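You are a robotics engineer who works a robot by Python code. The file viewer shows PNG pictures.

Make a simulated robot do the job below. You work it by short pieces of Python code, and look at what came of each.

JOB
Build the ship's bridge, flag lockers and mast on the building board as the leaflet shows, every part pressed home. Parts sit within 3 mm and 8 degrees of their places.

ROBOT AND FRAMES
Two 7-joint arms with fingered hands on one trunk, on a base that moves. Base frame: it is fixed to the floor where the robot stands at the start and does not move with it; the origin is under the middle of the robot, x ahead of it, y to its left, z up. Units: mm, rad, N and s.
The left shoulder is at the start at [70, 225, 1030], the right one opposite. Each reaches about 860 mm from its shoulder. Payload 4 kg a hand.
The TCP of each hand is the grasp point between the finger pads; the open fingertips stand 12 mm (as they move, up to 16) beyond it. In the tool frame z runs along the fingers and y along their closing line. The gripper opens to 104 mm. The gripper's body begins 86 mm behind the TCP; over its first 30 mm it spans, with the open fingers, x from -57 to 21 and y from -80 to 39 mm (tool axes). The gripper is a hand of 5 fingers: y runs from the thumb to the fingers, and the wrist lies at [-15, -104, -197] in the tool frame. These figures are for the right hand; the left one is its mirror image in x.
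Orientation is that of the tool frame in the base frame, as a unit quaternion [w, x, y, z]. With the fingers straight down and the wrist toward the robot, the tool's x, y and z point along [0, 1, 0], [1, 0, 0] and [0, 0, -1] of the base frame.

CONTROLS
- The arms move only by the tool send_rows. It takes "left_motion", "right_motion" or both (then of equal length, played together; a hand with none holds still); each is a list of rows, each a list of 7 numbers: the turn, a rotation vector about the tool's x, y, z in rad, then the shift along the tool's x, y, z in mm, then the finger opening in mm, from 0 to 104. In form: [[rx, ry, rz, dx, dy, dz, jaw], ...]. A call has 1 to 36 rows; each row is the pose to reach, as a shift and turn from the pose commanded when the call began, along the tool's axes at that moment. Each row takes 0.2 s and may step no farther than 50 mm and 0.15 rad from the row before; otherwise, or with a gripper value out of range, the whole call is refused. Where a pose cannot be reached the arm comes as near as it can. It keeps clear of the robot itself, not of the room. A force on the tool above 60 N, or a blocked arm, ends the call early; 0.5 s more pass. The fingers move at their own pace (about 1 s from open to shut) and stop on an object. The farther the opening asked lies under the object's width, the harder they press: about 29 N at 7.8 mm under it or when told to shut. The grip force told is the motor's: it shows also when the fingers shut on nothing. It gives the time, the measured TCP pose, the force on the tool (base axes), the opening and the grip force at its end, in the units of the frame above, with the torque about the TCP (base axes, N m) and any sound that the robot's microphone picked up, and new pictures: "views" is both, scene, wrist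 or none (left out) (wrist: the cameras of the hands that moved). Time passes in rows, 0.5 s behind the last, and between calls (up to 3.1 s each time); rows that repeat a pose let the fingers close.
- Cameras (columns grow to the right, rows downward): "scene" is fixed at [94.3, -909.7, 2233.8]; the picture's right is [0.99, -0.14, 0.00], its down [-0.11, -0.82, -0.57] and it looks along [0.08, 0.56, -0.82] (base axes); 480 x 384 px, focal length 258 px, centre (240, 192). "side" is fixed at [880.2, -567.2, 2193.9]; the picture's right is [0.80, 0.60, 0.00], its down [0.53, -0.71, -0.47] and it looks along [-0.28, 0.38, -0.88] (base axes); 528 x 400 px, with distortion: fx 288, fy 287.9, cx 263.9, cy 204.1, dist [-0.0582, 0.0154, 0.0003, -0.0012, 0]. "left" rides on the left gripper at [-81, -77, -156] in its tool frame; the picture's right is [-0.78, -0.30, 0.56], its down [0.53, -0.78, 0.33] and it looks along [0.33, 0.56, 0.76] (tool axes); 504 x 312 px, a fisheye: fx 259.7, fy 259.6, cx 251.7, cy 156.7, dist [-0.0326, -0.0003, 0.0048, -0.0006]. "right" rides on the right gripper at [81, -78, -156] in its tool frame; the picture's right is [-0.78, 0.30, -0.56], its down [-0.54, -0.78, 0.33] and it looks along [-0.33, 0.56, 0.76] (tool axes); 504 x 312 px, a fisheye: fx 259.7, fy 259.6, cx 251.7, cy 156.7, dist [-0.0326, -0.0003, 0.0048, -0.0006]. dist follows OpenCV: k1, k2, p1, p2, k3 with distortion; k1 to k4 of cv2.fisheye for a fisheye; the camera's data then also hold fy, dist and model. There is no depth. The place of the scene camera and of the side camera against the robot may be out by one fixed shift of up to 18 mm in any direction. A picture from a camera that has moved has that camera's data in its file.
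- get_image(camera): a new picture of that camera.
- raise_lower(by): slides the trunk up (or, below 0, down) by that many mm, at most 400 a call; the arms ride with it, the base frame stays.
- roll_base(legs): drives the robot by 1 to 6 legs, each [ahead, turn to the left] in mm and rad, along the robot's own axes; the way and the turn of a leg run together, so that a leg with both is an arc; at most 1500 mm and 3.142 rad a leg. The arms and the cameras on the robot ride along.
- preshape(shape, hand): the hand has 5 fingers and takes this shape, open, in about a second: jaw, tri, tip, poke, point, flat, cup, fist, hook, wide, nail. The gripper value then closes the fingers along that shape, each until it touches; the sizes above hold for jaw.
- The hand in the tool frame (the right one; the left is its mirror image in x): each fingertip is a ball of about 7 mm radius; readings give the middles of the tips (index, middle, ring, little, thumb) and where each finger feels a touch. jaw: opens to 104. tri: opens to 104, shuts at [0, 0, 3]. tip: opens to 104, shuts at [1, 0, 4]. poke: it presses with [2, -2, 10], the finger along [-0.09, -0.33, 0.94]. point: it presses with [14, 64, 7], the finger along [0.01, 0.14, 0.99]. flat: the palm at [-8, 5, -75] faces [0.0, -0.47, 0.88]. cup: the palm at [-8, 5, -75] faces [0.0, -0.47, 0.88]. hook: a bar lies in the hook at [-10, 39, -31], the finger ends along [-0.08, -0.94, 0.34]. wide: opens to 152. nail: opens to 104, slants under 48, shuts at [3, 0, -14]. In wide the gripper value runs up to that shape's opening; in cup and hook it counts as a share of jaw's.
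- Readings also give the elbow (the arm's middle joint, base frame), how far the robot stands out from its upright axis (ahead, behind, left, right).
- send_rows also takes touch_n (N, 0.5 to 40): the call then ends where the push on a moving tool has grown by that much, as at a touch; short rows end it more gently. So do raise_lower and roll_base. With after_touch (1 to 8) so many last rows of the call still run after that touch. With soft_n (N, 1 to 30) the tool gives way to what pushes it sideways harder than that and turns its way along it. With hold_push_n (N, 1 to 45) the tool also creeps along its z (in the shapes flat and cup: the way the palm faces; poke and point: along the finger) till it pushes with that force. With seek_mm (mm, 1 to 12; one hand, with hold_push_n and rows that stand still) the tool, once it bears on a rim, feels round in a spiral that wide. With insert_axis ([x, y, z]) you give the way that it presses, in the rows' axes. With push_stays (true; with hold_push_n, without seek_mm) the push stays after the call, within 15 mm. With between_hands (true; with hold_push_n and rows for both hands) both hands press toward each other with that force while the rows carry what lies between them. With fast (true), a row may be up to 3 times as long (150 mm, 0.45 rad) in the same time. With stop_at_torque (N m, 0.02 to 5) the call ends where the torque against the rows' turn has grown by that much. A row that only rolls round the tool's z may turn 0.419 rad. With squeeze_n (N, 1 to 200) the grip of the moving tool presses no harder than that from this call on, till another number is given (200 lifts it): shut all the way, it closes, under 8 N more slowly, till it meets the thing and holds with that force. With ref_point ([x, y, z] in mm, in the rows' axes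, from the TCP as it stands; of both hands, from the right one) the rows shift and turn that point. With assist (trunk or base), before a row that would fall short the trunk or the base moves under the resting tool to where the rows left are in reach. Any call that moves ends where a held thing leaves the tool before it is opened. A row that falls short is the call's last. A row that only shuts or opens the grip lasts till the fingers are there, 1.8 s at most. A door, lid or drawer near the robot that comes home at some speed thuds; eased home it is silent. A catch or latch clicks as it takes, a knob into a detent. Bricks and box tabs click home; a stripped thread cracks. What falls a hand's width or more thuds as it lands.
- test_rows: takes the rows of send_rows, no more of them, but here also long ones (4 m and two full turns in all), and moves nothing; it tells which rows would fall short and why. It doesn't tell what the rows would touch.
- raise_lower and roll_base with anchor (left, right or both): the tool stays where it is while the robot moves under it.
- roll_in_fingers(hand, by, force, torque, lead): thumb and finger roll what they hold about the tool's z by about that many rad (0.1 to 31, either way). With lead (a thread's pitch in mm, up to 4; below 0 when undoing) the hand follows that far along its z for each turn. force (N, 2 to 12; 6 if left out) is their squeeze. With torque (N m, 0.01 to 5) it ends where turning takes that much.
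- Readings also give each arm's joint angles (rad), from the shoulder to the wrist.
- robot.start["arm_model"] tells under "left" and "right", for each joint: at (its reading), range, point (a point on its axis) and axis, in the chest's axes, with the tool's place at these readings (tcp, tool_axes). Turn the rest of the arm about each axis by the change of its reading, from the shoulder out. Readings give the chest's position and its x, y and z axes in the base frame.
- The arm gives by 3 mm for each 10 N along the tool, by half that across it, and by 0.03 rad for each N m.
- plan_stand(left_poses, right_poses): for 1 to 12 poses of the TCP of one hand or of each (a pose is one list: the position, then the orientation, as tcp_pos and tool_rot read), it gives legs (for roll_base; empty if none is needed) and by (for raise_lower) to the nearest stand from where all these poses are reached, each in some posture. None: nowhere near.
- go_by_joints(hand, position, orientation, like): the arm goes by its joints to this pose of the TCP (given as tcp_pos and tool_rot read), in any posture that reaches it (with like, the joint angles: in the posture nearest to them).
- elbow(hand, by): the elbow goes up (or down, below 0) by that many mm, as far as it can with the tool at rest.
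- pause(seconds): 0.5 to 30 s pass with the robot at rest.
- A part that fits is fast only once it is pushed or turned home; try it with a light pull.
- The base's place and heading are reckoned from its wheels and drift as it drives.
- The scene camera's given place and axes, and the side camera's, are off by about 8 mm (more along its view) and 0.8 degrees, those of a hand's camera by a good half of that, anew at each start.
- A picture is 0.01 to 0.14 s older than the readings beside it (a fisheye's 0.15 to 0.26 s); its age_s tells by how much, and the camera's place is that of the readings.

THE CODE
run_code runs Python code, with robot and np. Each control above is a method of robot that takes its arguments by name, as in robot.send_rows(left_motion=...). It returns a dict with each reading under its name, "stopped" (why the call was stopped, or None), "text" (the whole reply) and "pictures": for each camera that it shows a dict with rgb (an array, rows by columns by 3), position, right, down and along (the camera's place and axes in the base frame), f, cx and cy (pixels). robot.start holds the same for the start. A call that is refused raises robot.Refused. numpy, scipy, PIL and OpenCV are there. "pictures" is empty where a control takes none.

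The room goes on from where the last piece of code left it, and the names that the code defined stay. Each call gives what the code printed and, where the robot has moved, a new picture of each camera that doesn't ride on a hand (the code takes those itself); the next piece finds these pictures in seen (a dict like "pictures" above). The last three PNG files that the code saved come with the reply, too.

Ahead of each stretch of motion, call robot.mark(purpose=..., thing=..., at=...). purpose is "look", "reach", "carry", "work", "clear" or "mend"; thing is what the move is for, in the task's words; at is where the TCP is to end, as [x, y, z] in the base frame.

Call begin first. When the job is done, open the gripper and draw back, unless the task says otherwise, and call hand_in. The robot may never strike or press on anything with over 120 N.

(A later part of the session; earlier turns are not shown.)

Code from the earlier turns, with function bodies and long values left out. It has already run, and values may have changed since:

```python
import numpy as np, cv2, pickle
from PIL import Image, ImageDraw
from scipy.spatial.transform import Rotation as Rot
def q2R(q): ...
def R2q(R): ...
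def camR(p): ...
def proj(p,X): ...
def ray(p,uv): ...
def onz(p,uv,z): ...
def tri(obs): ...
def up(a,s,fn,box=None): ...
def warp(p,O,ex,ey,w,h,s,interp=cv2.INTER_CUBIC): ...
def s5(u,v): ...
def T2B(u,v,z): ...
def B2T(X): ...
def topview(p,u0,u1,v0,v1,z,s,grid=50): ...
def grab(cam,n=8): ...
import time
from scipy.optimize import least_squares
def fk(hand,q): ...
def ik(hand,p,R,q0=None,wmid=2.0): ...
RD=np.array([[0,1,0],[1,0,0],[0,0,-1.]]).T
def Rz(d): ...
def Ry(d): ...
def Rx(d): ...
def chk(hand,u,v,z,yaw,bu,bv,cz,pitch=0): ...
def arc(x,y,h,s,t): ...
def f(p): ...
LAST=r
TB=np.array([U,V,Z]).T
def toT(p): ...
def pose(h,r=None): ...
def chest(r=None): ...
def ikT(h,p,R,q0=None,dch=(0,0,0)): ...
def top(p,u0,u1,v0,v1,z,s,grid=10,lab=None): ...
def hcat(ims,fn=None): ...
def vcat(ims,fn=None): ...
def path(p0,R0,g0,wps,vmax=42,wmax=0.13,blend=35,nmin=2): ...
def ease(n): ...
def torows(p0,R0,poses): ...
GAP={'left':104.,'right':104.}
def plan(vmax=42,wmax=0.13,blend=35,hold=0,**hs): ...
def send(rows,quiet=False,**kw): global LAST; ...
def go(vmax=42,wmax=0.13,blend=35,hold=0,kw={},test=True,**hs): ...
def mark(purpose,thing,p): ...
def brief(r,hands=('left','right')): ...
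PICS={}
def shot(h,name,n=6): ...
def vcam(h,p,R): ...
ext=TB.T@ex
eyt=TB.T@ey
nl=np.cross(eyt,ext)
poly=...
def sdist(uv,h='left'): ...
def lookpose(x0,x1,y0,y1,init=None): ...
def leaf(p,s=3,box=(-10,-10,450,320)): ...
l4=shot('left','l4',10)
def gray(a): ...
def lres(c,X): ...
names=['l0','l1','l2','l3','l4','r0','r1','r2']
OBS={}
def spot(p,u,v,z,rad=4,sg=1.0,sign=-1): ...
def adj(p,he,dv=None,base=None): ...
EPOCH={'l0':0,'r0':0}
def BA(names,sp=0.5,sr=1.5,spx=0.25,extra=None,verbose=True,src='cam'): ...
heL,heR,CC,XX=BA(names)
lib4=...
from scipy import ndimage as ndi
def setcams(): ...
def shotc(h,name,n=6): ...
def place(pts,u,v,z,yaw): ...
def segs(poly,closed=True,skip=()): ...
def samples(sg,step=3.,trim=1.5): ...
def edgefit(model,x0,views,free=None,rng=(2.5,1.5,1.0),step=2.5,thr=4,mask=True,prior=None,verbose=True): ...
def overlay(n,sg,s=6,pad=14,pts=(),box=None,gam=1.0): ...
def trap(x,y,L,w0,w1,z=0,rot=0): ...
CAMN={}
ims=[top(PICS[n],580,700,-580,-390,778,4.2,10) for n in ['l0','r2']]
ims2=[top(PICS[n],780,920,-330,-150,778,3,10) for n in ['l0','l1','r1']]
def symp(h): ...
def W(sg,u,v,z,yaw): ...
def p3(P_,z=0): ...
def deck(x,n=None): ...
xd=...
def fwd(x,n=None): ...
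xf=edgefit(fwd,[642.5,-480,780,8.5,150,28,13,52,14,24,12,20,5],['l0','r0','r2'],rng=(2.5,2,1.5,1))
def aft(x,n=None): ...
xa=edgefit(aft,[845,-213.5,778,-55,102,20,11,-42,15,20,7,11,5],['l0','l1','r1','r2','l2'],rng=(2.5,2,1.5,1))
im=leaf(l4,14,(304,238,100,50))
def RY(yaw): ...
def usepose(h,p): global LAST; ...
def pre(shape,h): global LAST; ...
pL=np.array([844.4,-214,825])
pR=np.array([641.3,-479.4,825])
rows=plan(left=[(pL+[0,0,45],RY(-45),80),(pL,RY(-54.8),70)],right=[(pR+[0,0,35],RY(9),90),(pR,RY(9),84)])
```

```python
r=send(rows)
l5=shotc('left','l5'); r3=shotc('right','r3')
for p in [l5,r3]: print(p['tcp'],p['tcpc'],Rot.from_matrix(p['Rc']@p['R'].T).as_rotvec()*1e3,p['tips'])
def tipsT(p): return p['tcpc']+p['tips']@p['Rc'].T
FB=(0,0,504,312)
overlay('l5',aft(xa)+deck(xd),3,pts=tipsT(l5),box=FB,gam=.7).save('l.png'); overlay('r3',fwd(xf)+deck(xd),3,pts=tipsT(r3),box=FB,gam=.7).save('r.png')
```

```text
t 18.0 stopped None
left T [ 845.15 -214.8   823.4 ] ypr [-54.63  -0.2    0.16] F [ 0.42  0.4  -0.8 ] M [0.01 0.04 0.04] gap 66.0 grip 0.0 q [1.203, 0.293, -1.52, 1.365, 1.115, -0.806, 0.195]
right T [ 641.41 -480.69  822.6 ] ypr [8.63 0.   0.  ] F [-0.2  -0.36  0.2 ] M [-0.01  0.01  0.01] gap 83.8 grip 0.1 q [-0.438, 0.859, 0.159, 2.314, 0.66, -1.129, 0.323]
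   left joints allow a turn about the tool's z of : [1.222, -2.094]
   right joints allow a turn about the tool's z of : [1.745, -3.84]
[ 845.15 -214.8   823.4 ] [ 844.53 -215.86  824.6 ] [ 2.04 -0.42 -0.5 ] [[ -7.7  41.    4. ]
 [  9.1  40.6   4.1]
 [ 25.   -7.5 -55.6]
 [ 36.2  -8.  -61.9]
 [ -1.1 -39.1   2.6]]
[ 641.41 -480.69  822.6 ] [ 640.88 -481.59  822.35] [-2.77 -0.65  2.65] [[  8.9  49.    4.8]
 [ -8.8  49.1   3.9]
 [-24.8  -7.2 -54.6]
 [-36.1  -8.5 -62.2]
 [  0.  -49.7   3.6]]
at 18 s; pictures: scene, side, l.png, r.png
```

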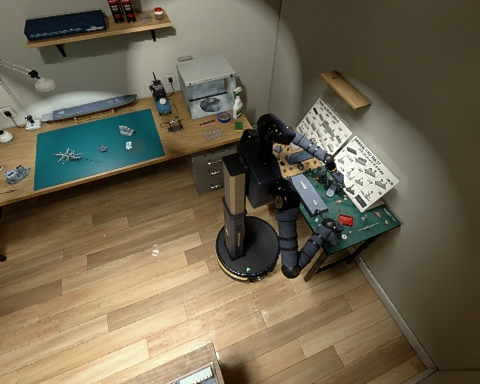

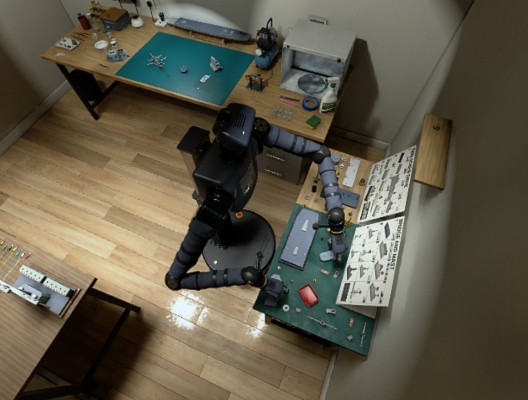

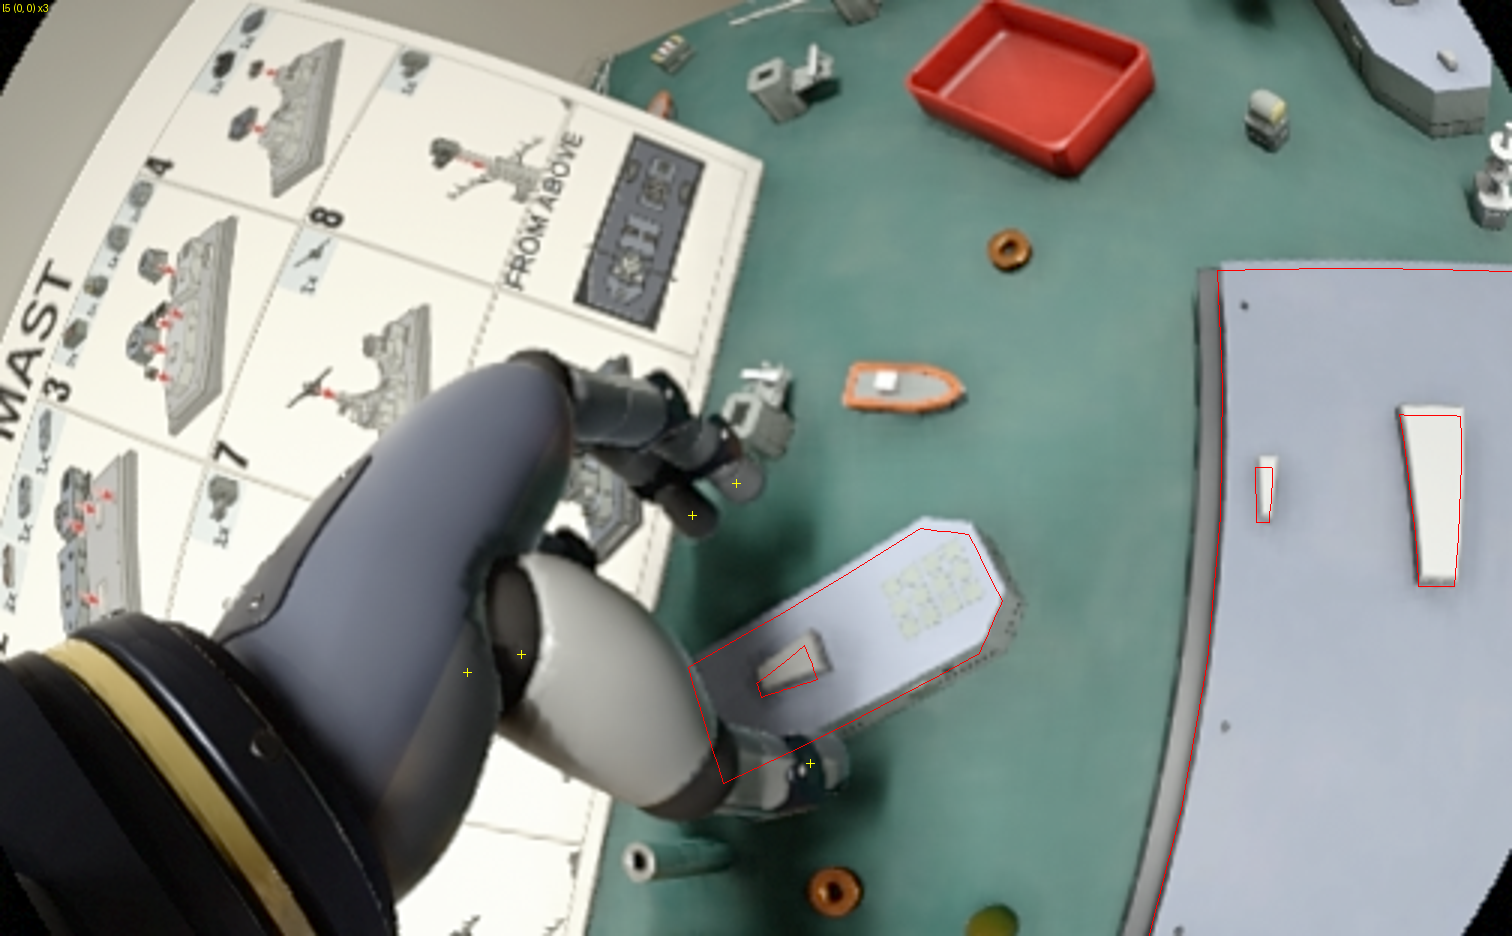

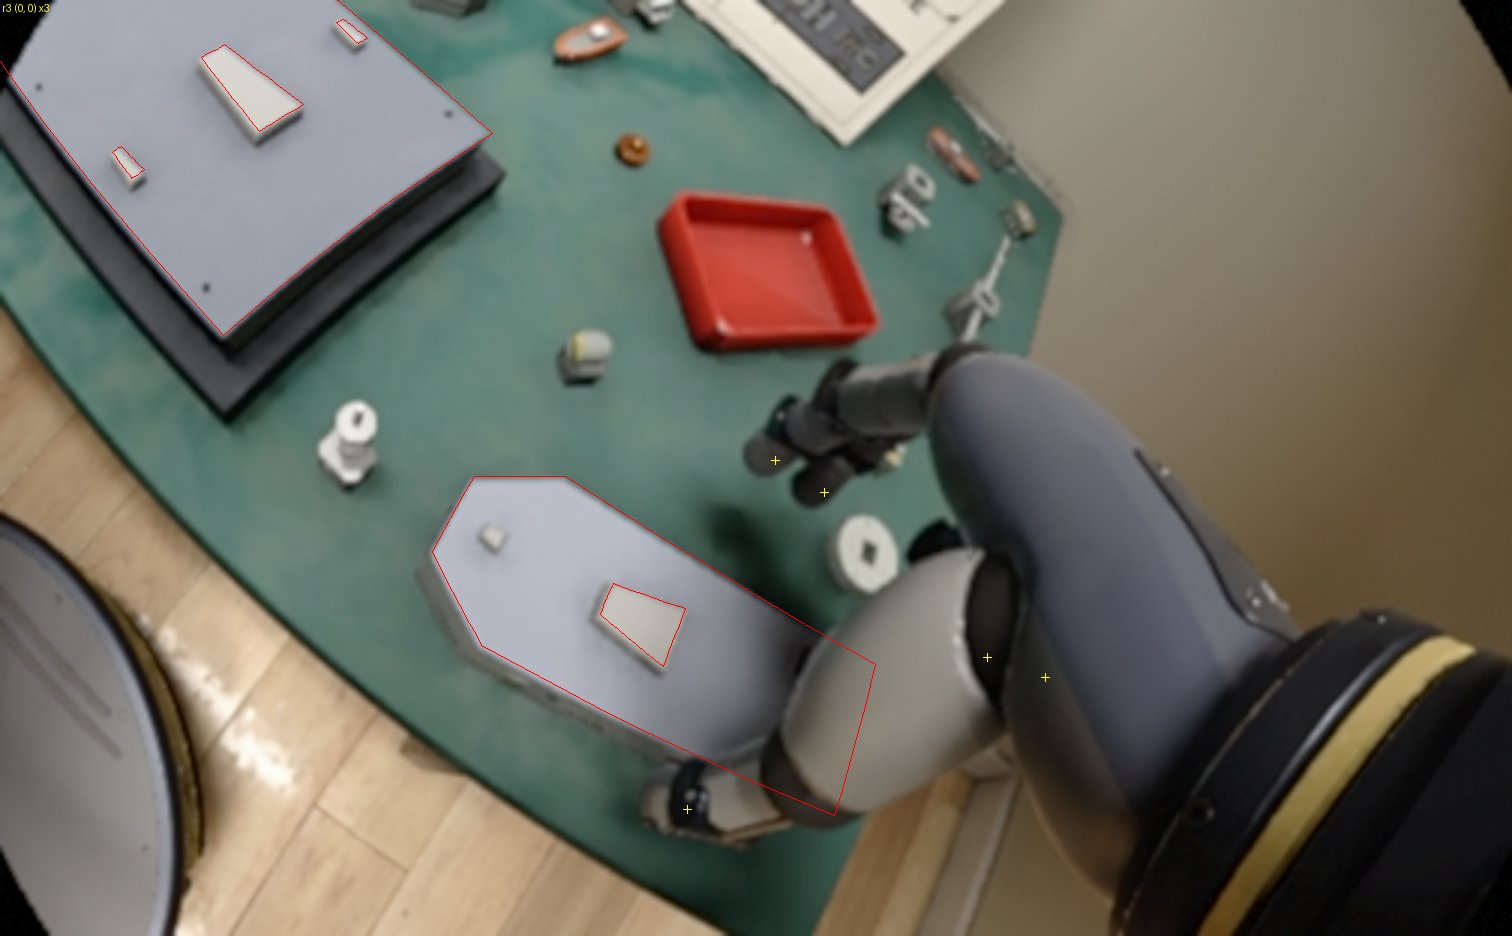

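```python
lib5 = r'''
def addleaf(n,s=3,hw=13,sr=8):
    p=PICS[n]; cnt=0
    for k in OBS:
        if not k.startswith('lf') or k not in XX: continue
        X=XX[k]; G=np.array([X+a*ext+b*eyt for a in(-hw,hw) for b in(-hw,hw)])
        if (X-p['position'])@p['along']<0 or sdist(proj(p,G),p['hand']).min()<3 or lres(p,X)<0.3: continue
        rs0,rn=max((lres(PICS[m],X)*(1 if m[0]=='l' else .7),m) for m in OBS[k] if m!=n)
        rs=lres(p,X)*(1 if n[0]=='l' else .7)
        d=ray(PICS[rn],OBS[k][rn]); o=PICS[rn]['position']; Xr=o+d*((X-o)@nl)/(d@nl)
        T=gray(warp(PICS[rn],Xr-hw*ext-hw*eyt,ext,eyt,2*hw,2*hw,s)); T=cv2.GaussianBlur(T,(0,0),np.sqrt(max((0.6/rs)**2-(0.6/rs0)**2,0.01))*s)
        I=gray(warp(p,Xr-(hw+sr)*(ext+eyt),ext,eyt,2*(hw+sr),2*(hw+sr),s))
        M=cv2.matchTemplate(I,T,cv2.TM_CCOEFF_NORMED); j,kk=np.unravel_index(M.argmax(),M.shape)
        if M.max()<0.85 or min(j,kk)<1 or max(j,kk)>=M.shape[0]-1: continue
        dx=kk+0.5*(M[j,kk-1]-M[j,kk+1])/(M[j,kk-1]-2*M[j,kk]+M[j,kk+1]); dy=j+0.5*(M[j-1,kk]-M[j+1,kk])/(M[j-1,kk]-2*M[j,kk]+M[j+1,kk])
        OBS[k][n]=proj(p,Xr+(dx/s-sr)*ext+(dy/s-sr)*eyt); cnt+=1
    return cnt
def addscrews(n,skip=(),rad=5):
    p=PICS[n]; out=[]
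    for i in range(8):
        k='sc%d'%i; X=XX[k]
        if i in skip or (X-p['position'])@p['along']<0 or sdist(proj(p,X[None]),p['hand'])[0]<4: continue
        uv,d,Y=spot(p,*X,rad=rad,sg=0.9)
        if d>2.5 and np.linalg.norm(Y-X)<rad*.75: OBS[k][n]=uv; out.append((i,round(float(d),1),np.round(Y-X,1)[:2]))
    return out
def measure(p,sg,R_=1.5,step=2.5,thr=4,mask=True):
    ims=[cv2.GaussianBlur(p['rgb'][...,c].astype(np.float32),(0,0),0.5) for c in range(3)]; meas=[]
    for si,(a,b) in enumerate(sg):
        Lp=np.linalg.norm(proj(p,a)-proj(p,b)); k=max(1,int(Lp/step)); tr=min(0.35,1.5/max(Lp,1e-3))
        ts=np.linspace(tr,1-tr,k) if k>1 else np.array([.5])
        X=a+ts[:,None]*(b-a); uv=proj(p,X); tg=proj(p,X+(b-a)*1e-3)-uv; tg/=np.linalg.norm(tg,axis=1)[:,None]+1e-12; nr=np.c_[-tg[:,1],tg[:,0]]
        ok=(uv[:,0]>3)&(uv[:,0]<501)&(uv[:,1]>3)&(uv[:,1]<309)&((X-p['position'])@p['along']>0)
        if mask: ok&=hmask(p,uv)>2
        d=np.arange(-R_-.5,R_+.51,.25)
        for j in np.where(ok)[0]:
            pr=np.array([np.mean([ndi.map_coordinates(I,[uv[j,1]+d*nr[j,1]+w*tg[j,1]-.5,uv[j,0]+d*nr[j,0]+w*tg[j,0]-.5],order=1) for w in(-.7,0,.7)],0) for I in ims])
            g=np.linalg.norm(pr[:,4:]-pr[:,:-4],axis=0); dd=d[2:-2]; m=(g*np.exp(-.5*(dd/R_/1.5)**2)).argmax()
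            while 0<m<len(g)-1 and max(g[m-1],g[m+1])>g[m]: m+=1 if g[m+1]>g[m-1] else -1
            if m==0 or m==len(g)-1 or g[m]<thr: continue
            e=dd[m]+.25*.5*(g[m-1]-g[m+1])/(g[m-1]-2*g[m]+g[m+1]-1e-9)
            meas.append(np.r_[si,ts[j],uv[j]+e*nr[j],nr[j]])
    return np.array(meas).reshape(-1,6)
def eres(p,sg,M):
    if len(M)==0: return np.zeros(0)
    S_=np.array(sg); i=M[:,0].astype(int); X=S_[i,0]+M[:,1:2]*(S_[i,1]-S_[i,0])
    return ((proj(p,X)-M[:,2:4])*M[:,4:6]).sum(1)
def hmask(p,uv):
    if 'SD' not in p:
        m=np.zeros((312,504),np.uint8); m[1:-1,1:-1]=1
        body=np.array([(0,660),(100,615),(220,620),(330,470),(460,365),(560,350),(660,370),(690,400),(640,510),(550,540),(650,600),(720,700),(740,800),(660,820),(500,720),(480,800),(400,900),(400,936),(0,936)])/3
        cs=[body,np.array([(0,0),(40,0),(0,55)]),np.array([(504,0),(470,0),(504,55)]),np.array([(504,312),(470,312),(504,260)])]
        fl=(lambda q:q) if p['hand']=='left' else (lambda q:np.c_[504-q[:,0],q[:,1]])
        for c in cs: cv2.fillPoly(m,[fl(c).astype(np.int32)],0)
        if 'tips' in p:
            c=vcam(p['hand'],np.zeros(3),np.eye(3)); T=proj(c,p['tips'])
            kn=fl(np.array([(660,400),(640,470),(715,755)])/3.)
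            for t_,k_,w in zip(T[[0,1,4]],kn,(26,22,32)): cv2.line(m,tuple(int(x) for x in t_),tuple(int(x) for x in k_),0,w)
        else: cv2.fillPoly(m,[fl(poly).astype(np.int32)],0)
        p['SD']=(ndi.distance_transform_edt(m)-ndi.distance_transform_edt(1-m)).astype(np.float16)
    return ndi.map_coordinates(p['SD'].astype(np.float32),[uv[:,1],uv[:,0]],order=1,cval=-9)
def camd(p,d):
    c=dict(p); c['position']=p['position']+d[:3]; c['right'],c['down'],c['along']=camR(p)@Rot.from_rotvec(d[3:]*1e-3).as_matrix().T; return c
def rob(r): return r/np.sqrt(np.sqrt(1+(r/1.5)**2))
def locate(n,sg,rng=(4,2.5,1.5,1),sp=1.5,sr=4,pts=None,step=3,verbose=True):
    p=PICS[n]; d=np.zeros(6)
    for R_ in rng:
        M=measure(camd(p,d),sg,R_,step)
        def f(d):
            c=camd(p,d); r=[rob(eres(c,sg,M)/0.3)*0.6,d/np.array([sp]*3+[sr]*3)]
            if pts: r.append(rob(np.concatenate([proj(c,X)-uv for X,uv in pts])/0.25))
            return np.concatenate(r)
        d=least_squares(f,d).x
    c=camd(p,d)
    if verbose: print('locate',n,d,len(M),np.median(np.abs(eres(c,sg,M))).round(2) if len(M) else None)
    for k in ['position','right','down','along']: p[k]=c[k]
    return d
TIPOBS=[]
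MODELS={}
def BA2(names,sp=0.6,sr=1.8,spx=0.25,verbose=True,EC={}):
    keys=[k for k in OBS if sum(n in names for n in OBS[k])>=2]
    eps=sorted(set(EPOCH.get(n,1) for n in names)-{1})
    X0=np.array([tri([(PICS[n],uv) for n,uv in OBS[k].items() if n in names])[0] for k in keys])
    nv=len(names); o1=12; o2=o1+3*len(eps); o3=o2+6*nv; o4=o3+3*len(keys)
    idx={n:[i for i,k in enumerate(keys) if n in OBS[k]] for n in names}
    uvs={n:np.array([OBS[keys[i]][n] for i in idx[n]]) for n in names}
    sc=[i for i,k in enumerate(keys) if k.startswith('sc')]; lf=[i for i,k in enumerate(keys) if k.startswith('lf')]
    mo={}; o=o4; EM=[]
    for m,(fn,xm,vs) in MODELS.items():
        mo[m]=(o,o+len(xm)); o+=len(xm)
        for n in vs:
            if n in names: EM.append((m,n,measure(PICS[n],fn(xm),1.2,4)))
    xm0=np.concatenate([MODELS[m][1] for m in MODELS]) if MODELS else np.zeros(0)
    def cams(x):
        out={}
        for j,n in enumerate(names):
            e=EPOCH.get(n,1); b=None if e==1 else x[o1+3*eps.index(e):o1+3*eps.index(e)+3]
            out[n]=adj(PICS[n],x[:6] if PICS[n]['hand']=='left' else x[6:12],x[o2+6*j:o2+6*j+6],b)
        return out
    def f(x,parts=False):
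        X=x[o3:o4].reshape(-1,3); C=cams(x); rs={}
        for n in names:
            if idx[n]: rs[n]=(proj(C[n],X[idx[n]])-uvs[n])
        SG={m:np.array(MODELS[m][0](x[a:b])) for m,(a,b) in mo.items()}
        er=[eres(C[n],SG[m],M) for m,n,M in EM]
        tr=[]
        for n,i,uv in TIPOBS:
            p=PICS[n]; c=adj(p,x[:6] if p['hand']=='left' else x[6:12]); tr.append(proj(c,p['tcpc']+p['Rc']@p['tips'][i])-uv)
        if parts: return rs,er,tr
        r=[rob(np.concatenate([v.ravel() for v in rs.values()])/spx)]+[rob(e/0.3)*0.6 for e in er]+[t/1.2 for t in tr]
        pri=[x[:12]/np.array([3,3,3,6,6,6]*2),x[o1:o2]/15,x[o2:o3]/np.tile([sp]*3+[sr]*3,nv),(x[o4:]-xm0)/10]
        if sc: pri.append((X[sc,2]-x[mo['deck'][0]+2]-0.3)/0.3)
        if lf:
            Y=X[lf]-X[lf].mean(0); w,vv=np.linalg.eigh(Y.T@Y); nn=vv[:,0]*np.sign(vv[2,0]); pri.append(Y@nn/0.1)
        return np.concatenate(r+pri)
    x0=np.r_[heL,heR,np.zeros(o3-12),X0.ravel(),xm0]
    s=least_squares(f,x0,method='trf',x_scale='jac',max_nfev=25,ftol=1e-4)
    x=s.x; cov=np.sqrt(np.diag(np.linalg.inv(s.jac.T@s.jac)))
    if verbose:
        print('cost',s.cost,'HE L',x[:6],'+-',cov[:6]); print('HE R',x[6:12],'+-',cov[6:12],'base',x[o1:o2])
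        rs,er,tr=f(x,True)
        for j,n in enumerate(names): print(n,x[o2+6*j:o2+6*j+6],'rms',np.sqrt((rs[n]**2).mean()).round(2) if n in rs else None,len(idx[n]),[(m,len(e),float(np.median(np.abs(e)).round(2))) for (m,n2,M),e in zip(EM,er) if n2==n and len(e)])
        print('tips',np.array(tr))
    for m,(a,b) in mo.items(): MODELS[m][1]=x[a:b].copy(); print(m,x[a:b])
    return x[:6],x[6:12],cams(x),dict(zip(keys,x[o3:o4].reshape(-1,3)))
def ballfit(p,i,r_mm=7.,a0=0,a1=360):
    X=p['tcpc']+p['Rc']@p['tips'][i]; c=proj(p,X); return c
'''
open('lib5.py','w').write(lib5); exec(lib5)
for n in ['l5','r3']: print(n,addleaf(n),addscrews(n))
for n,sg in [('l5',deck(xd)+aft(xa)),('r3',deck(xd)+fwd(xf))]:
    pts=[(XX[k],OBS[k][n]) for k in OBS if n in OBS[k] and k in XX]
    locate(n,sg,pts=pts,sp=3,sr=6)
hcat([overlay('l5',[],12,pts=tipsT(l5),box=(215,135,275,190),gam=.6),overlay('r3',[],12,pts=tipsT(r3),box=(235,125,295,180),gam=.6)],'a.png')
```

```text
l5 17 [(4, 25.7, array([-0.8, -2.6])), (6, 35.8, array([-1.1, -3.1]))]
r3 0 [(6, 23.2, array([-1.1,  0. ])), (7, 27.0, array([-1.2, -0.7]))]
locate l5 [0.99 2.02 0.52 4.61 1.68 6.11] 238 0.22
locate r3 [ 1.33  0.39  0.82 -1.02  2.59 -0.47] 229 0.11
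at 18 s; pictures: a.png
```

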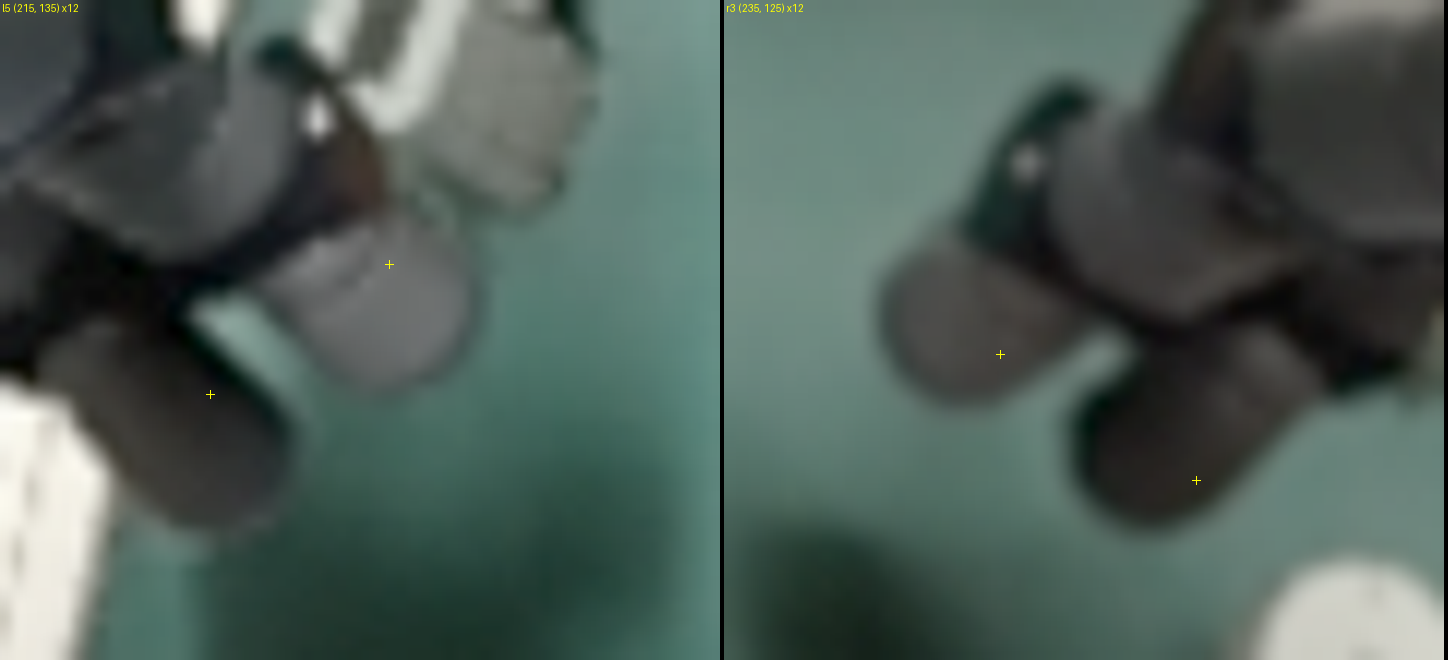

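```python
MODELS.update(deck=[deck,xd,['l0','l1','r0','r1','r2','l5','r3']],fwd=[fwd,xf,['l0','r0','r2','r3','l5']],aft=[aft,xa,['l0','l1','r1','r2','l2','l5']])
TIPOBS[:]=[('l5',0,np.array([247.3,160.3])),('l5',1,np.array([231.9,172.3])),('r3',0,np.array([254.8,151.8])),('r3',1,np.array([270.8,162.3]))]
names+=['l5','r3']
t=time.time(); heL,heR,CC,XX=BA2(names); setcams(); print(time.time()-t)
xd,xf,xa=[MODELS[m][1] for m in ('deck','fwd','aft')]
```

```text
cost 101.34298512920975 HE L [-3.25 -1.95 -6.03  0.92 -6.2   4.59] +- [0.5  0.49 0.83 1.31 1.28 1.74]
HE R [ 1.77  0.51 -4.45  2.53  0.41  2.58] +- [0.75 0.72 0.87 1.58 1.56 1.93] base [0.02 6.97 4.64]
l0 [-0.45  0.21 -0.02  0.17 -0.36 -0.87] rms 0.12 20 [('deck', 142, 0.07), ('fwd', 7, 0.06), ('aft', 30, 0.16)]
l1 [ 0.05  0.15 -0.35  0.38 -0.72  1.01] rms 0.1 30 [('deck', 73, 0.1), ('aft', 32, 0.12)]
l2 [-0.89 -0.26  0.29 -1.33  1.85 -2.94] rms 0.11 13 [('aft', 25, 0.1)]
l3 [ 0.6  -0.6   0.72  1.53 -1.27 -1.04] rms 0.06 24 []
l4 [ 0.59 -0.11 -0.63 -1.16  0.38 -1.08] rms 0.08 19 []
r0 [ 0.45 -0.2   0.19 -0.27  0.14 -0.14] rms 0.1 7 [('deck', 145, 0.13), ('fwd', 10, 0.16)]
r1 [ 0.08  0.57 -1.02 -0.12  0.76  1.31] rms 0.1 35 [('deck', 116, 0.08), ('aft', 42, 0.22)]
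r2 [-0.34 -0.17  0.84  1.19 -0.61 -0.36] rms 0.27 3 [('deck', 47, 0.1), ('fwd', 91, 0.09), ('aft', 20, 0.14)]
l5 [ 0.05  0.25 -0.07  0.32  0.48  4.17] rms 0.09 19 [('deck', 121, 0.13), ('fwd', 11, 0.05), ('aft', 57, 0.1)]
r3 [-0.11  0.19  0.03  0.05  0.01 -0.42] rms 0.14 2 [('deck', 91, 0.07), ('fwd', 79, 0.1)]
tips [[-1.24  0.52]
 [-0.56 -0.8 ]
 [ 0.6   0.54]
 [ 0.77  0.45]]
deck [ 675.83 -174.9   793.1    -0.63  309.34   58.3    44.07   95.47   61.84   67.77   13.42   24.41  -87.55   42.15    9.91   18.61    5.54  -87.84   47.05
   14.14    2.84    4.71    4.25]
fwd [ 638.91 -481.48  783.48    9.06  148.29   28.06   12.54   51.1    14.02   23.55   10.46   19.62    4.78]
aft [ 842.41 -215.87  781.26  -54.57  103.63   21.08   11.19  -40.11   16.1    19.63    5.04   11.52    3.74]
5.665421009063721
at 18 s; pictures: none, as the robot has not moved
```

```python
def zoom(n,X,r=28,s=8,gam=0.7,sg=(),pts=()):
    uv=proj(PICS[n],np.array(X,float)); b=(int(uv[0]-r),int(uv[1]-r),int(uv[0]+r),int(uv[1]+r))
    return overlay(n,list(sg),s,box=b,gam=gam,pts=pts)
def side(n,X,r=25,s=8,gam=0.7,rz=None,grid=True):
    """picture on the upright plane through X that faces the camera, with heights"""
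    p=PICS[n]; X=np.array(X,float); d=X-p['position']; d[2]=0; d/=np.linalg.norm(d); e=np.array([d[1],-d[0],0]); rz=rz or r
    a=warp(p,X-e*r+[0,0,rz],e,[0,0,-1],2*r,2*rz,s); im=Image.fromarray((255*(a/255.)**gam).astype(np.uint8)); dr=ImageDraw.Draw(im)
    for z in np.arange(np.ceil((X[2]-rz)/10)*10,X[2]+rz,10):
        y=(X[2]+rz-z)*s; dr.line([0,y,10,y],fill='yellow'); dr.text((12,y-5),'%d'%z,fill='yellow'); dr.line([r*s-2,y,r*s+2,y],fill='yellow')
    dr.text((40,2),'%s e=%s'%(n,np.round(e[:2],2)),fill='yellow'); return im
def topg(n,u,v,z,r=30,s=7,gam=0.7,grid=10):
    im=top(PICS[n],u-r,u+r,v-r,v+r,z,s,grid); im=Image.fromarray((255*(np.array(im)/255.)**gam).astype(np.uint8)); ImageDraw.Draw(im).text((2,im.height-12),n,fill='yellow'); return im
vcat([hcat([topg(n,842,-303,762,32,6) for n in ['l5','r1','r3','r2']]),hcat([topg(n,1035,-492,762,32,6) for n in ['r1','r2','r3','r0']]),hcat([zoom('l5',[842,-303,762],33,6),zoom('r3',[842,-303,762],25,8),zoom('l5',[640,-410,765],33,6),zoom('r3',[640,-410,765],33,6)])],'a.png')
# table height from its edges
def tab(x,n=None):
    z,u0,v1,yaw,vm=x
    return [(np.array([u0+np.radians(yaw)*(-v-200),v,z]),np.array([u0+np.radians(yaw)*(-v+100-200),v-100,z])) for v in range(400,-500,-100)]+[(np.array([u+0,vm+np.radians(yaw)*(u-700),z]),np.array([u+100,vm+np.radians(yaw)*(u+100-700),z])) for u in (600,700,800)]
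xt=edgefit(tab,[753,582,0,-0.3,19],['l0','l1','r0','r2','r3','l2'],free=[0,1,3,4],rng=(4,3,2,1.5,1))
vcat([hcat([overlay(n,tab(xt),1.6,box=FB) for n in ['l0','l1']]),hcat([overlay(n,tab(xt),1.6,box=FB) for n in ['r0','r2']])],'b.png')
```

```text
Traceback (most recent call last):
  File "code21", line 14, in <module>
    vcat([hcat([topg(n,842,-303,762,32,6) for n in ['l5','r1','r3','r2']]),hcat([topg(n,1035,-492,762,32,6) for n in ['r1','r2','r3','r0']]),hcat([zoom('l5',[842,-303,762],33,6),zoom('r3',[842,-303,762],25,8),zoom('l5',[640,-410,765],33,6),zoom('r3',[640,-410,765],33,6)])],'a.png')
                                                                                                                                                   ~~~~^^^^^^^^^^^^^^^^^^^^^^^^^^
  File "code21", line 4, in zoom
    return overlay(n,list(sg),s,box=b,gam=gam,pts=pts)
ValueError: need at least one array to concatenate
at 18 s; pictures: none, as the robot has not moved
```

```python
src=open('lib4.py').read(); i=src.index('def overlay'); j=src.index('def trap')
exec(src[i:j].replace("al=np.vstack(Ls+[q[None] for q in Q])","al=np.vstack(Ls+[q[None] for q in Q]) if box is None else None"))
vcat([hcat([topg(n,842,-303,762,32,6) for n in ['l5','r1','r3','r2']]),hcat([topg(n,1035,-492,762,32,6) for n in ['r1','r2','r3','r0']]),hcat([zoom('l5',[842,-303,762],33,6),zoom('r3',[842,-303,762],25,8),zoom('l5',[640,-410,765],33,6),zoom('r3',[640,-410,765],33,6)])],'a.png')
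def tab(x,n=None):
    z,u0,v1,yaw,vm=x
    return [(np.array([u0+np.radians(yaw)*(-v-200),v,z]),np.array([u0+np.radians(yaw)*(-v+100-200),v-100,z])) for v in range(400,-500,-100)]+[(np.array([u+0,vm+np.radians(yaw)*(u-700),z]),np.array([u+100,vm+np.radians(yaw)*(u+100-700),z])) for u in (600,700,800)]
xt=edgefit(tab,[753,582,0,-0.3,19],['l0','l1','r0','r2','r3','l2'],free=[0,1,3,4],rng=(4,3,2,1.5,1))
vcat([hcat([overlay(n,tab(xt),1.6,box=FB) for n in ['l0','l1']]),hcat([overlay(n,tab(xt),1.6,box=FB) for n in ['r0','r2']])],'b.png')
```

```text
fit [757.91 580.95   0.    -0.57  15.64] n [190, 57, 125, 48, 105, 6] med [0.07, 0.1, 0.07, 0.21, 0.07, 0.29]
at 18 s; pictures: a.png, b.png
```

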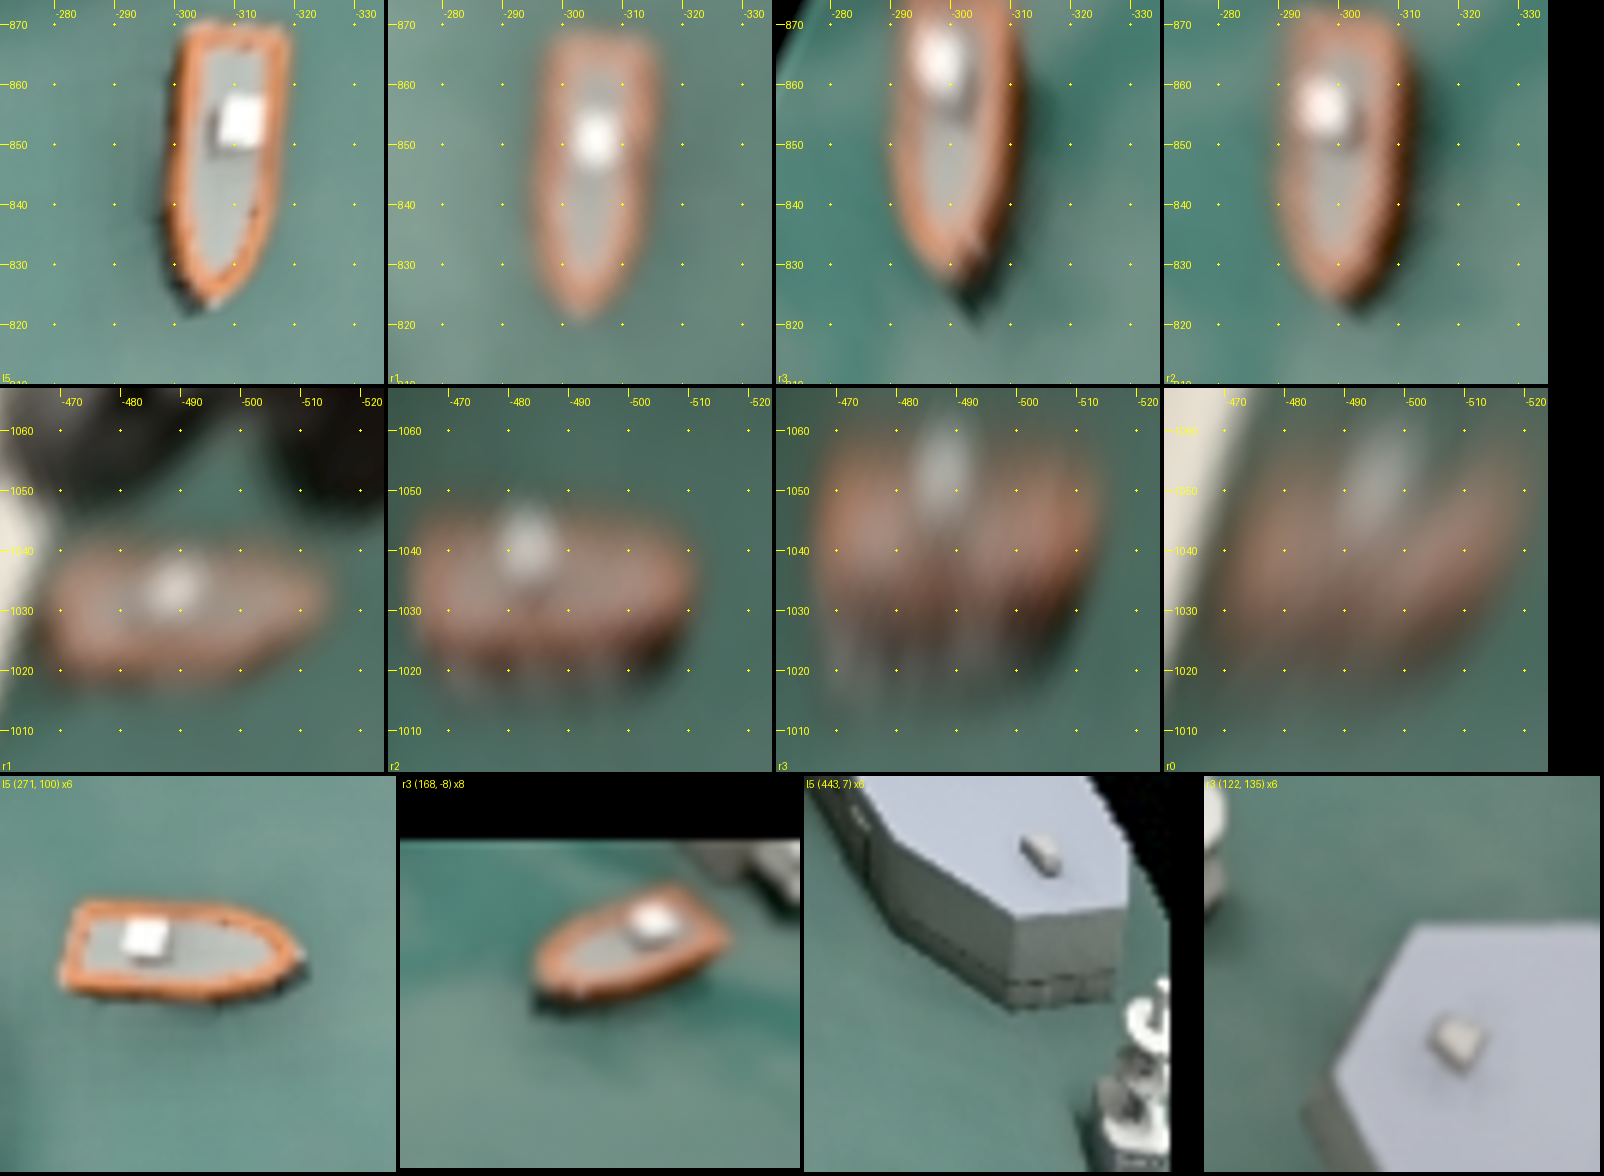

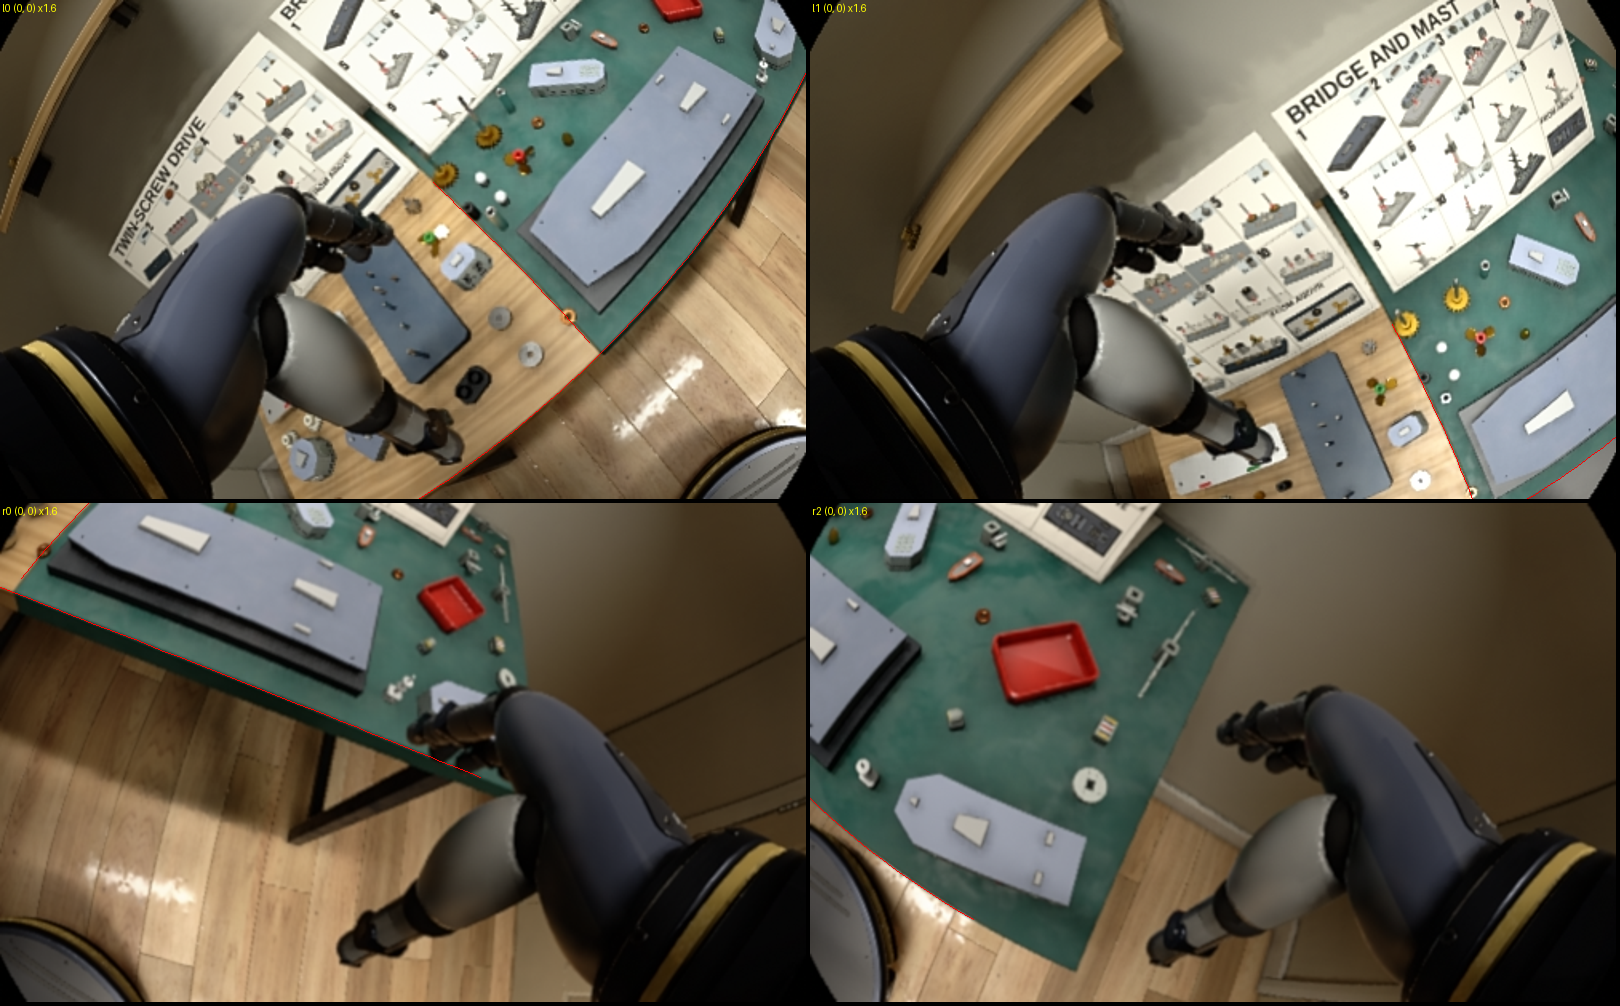

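```python
ZT=757.8
def HE(h):
    he=heL if h=='left' else heR
    return CAMN[h][0]+he[:3], CAMN[h][1]@Rot.from_rotvec(he[3:]*1e-3).as_matrix().T
def vcam(h,p,R):
    c={k:v for k,v in PICS[h[0]+'1'].items() if k!='SD'}; t_,M=HE(h); c['position']=p+R@t_; c['right'],c['down'],c['along']=M@R.T; return c
def truepose(n):
    p=PICS[n]; t_,M=HE(p['hand']); R=camR(p).T@M; u_,_,vt=np.linalg.svd(R); R=u_@vt
    return p['position']-R@t_,R
def ypr(R): return Rot.from_matrix(R@RD.T).as_euler('ZYX',degrees=True)
def usetrue(n):
    global LAST
    h=PICS[n]['hand']; P_,R=truepose(n); LAST=dict(LAST); LAST[h+'_tcp_pos']=list(TB@P_); LAST[h+'_tool_rot']=R2q(TB@R); print('true',n,P_,ypr(R)); return P_,R
usetrue('l5'); usetrue('r3')
gL=np.array([xa[0],xa[1],ZT+20]); gR=np.array([xf[0],xf[1],ZT+19.5])
mark('reach','deckhouses',gR)
rows=plan(vmax=16,left=[(gL+[0,0,22],RY(xa[3]),68),(gL,RY(xa[3]),64)],right=[(gR+[0,0,22],RY(xf[3]),82),(gR,RY(xf[3]),78)])
for k in rows: rows[k]+= [rows[k][-1],rows[k][-1][:6]+[0.]]
r=send(rows,squeeze_n=20)
print(r['text'])
l6=shotc('left','l6'); r4=shotc('right','r4')
overlay('l6',aft(xa)+deck(xd),3,pts=tipsT(l6),box=FB,gam=.7).save('l.png'); overlay('r4',fwd(xf)+deck(xd),3,pts=tipsT(r4),box=FB,gam=.7).save('r.png')
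```

```text
true l5 [ 844.57 -215.08  824.48] [-54.42  -0.09   0.23]
true r3 [ 640.73 -481.43  822.38] [ 8.76 -0.01 -0.16]
t 21.1 stopped None
left T [ 840.29 -216.28  777.9 ] ypr [-54.63   0.04  -0.36] F [-0.01  0.73  0.8 ] M [ 0.01 -0.01  0.01] gap 36.3 grip 20.4 q [1.126, 0.265, -1.536, 1.285, 1.086, -0.735, 0.159]
right T [ 638.2 -482.2  778.1] ypr [ 9.2  -0.06 -0.1 ] F [-0.44 -0.09  0.1 ] M [-0.   -0.01  0.04] gap 49.0 grip 20.0 q [-0.459, 0.805, 0.087, 2.222, 0.592, -1.016, 0.269]
   left_mean force : [0.01, -0.1, 0.13]
   left_touch : [[-7.5, 19.6, 3.6], [7.7, 21.6, 3.9], None, None, [-0.1, -21.5, 2.8]]
   right_mean force : [-0.22, 0.09, 0.07]
   right_touch : [[9.1, 30.1, 4.2], [-9.3, 29.4, 4.6], None, None, [0.7, -26.9, 2.3]]
   left joints allow a turn about the tool's z of : [1.047, -1.92]
   right joints allow a turn about the tool's z of : [1.92, -3.84]
time: 21.1
left_tcp_pos: [867.6, 11.6, 777.9]
left_tool_rot: [0.001, 0.904, 0.427, -0.003]
left_contact_force: [-0.2, 0.7, 0.8]
left_mean force: [0.01, -0.1, 0.13]
left_moment: [0.01, -0.01, 0.01]
left_finger_gap: 36.3
left_grip_force: 20.4
left_shape: tri
left_fingertips: [[-8.9, 25.0, 4.2], [8.5, 25.4, 3.8], [24.3, -6.9, -60.9], [36.5, -7.5, -67.4], [-0.5, -26.0, 2.9]]
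left_touch: [[-7.5, 19.6, 3.6], [7.7, 21.6, 3.9], -, -, [-0.1, -21.5, 2.8]]
left_joint angles: [1.126, 0.265, -1.536, 1.285, 1.086, -0.735, 0.159]
left_elbow: [573.9, 293.6, 1041.6]
right_tcp_pos: [742.3, -298.0, 778.1]
right_tool_rot: [0.001, 0.542, 0.841, 0.0]
right_contact_force: [-0.4, -0.2, 0.1]
right_mean force: [-0.22, 0.09, 0.07]
right_moment: [0.0, -0.01, 0.04]
right_finger_gap: 49.0
right_grip_force: 20.0
right_shape: tri
right_fingertips: [[8.9, 34.2, 3.4], [-9.3, 33.4, 4.1], [-24.6, -7.0, -61.2], [-35.6, -6.8, -66.9], [-0.3, -31.8, 3.1]]
right_touch: [[9.1, 30.1, 4.2], [-9.3, 29.4, 4.6], -, -, [0.7, -26.9, 2.3]]
right_joint angles: [-0.459, 0.805, 0.087, 2.222, 0.592, -1.016, 0.269]
right_elbow: [397.7, -534.1, 970.2]
left joints allow a turn about the tool's z of: [1.047, -1.92]
right joints allow a turn about the tool's z of: [1.92, -3.84]
trunk travel left (down, up): [-676.0, 264.0]
robot x, y, heading: [295.9, -79.1, 0.256]
stands out: [641.0, 270.0, 360.0, 543.0]
chest position: [295.5, -80.6, 1181.0]
chest axes: [[0.9678, 0.2517, -0.0001], [-0.2517, 0.9678, 0.0001], [0.0001, -0.0001, 1.0]]
at 21 s; pictures: scene, side, l.png, r.png
```

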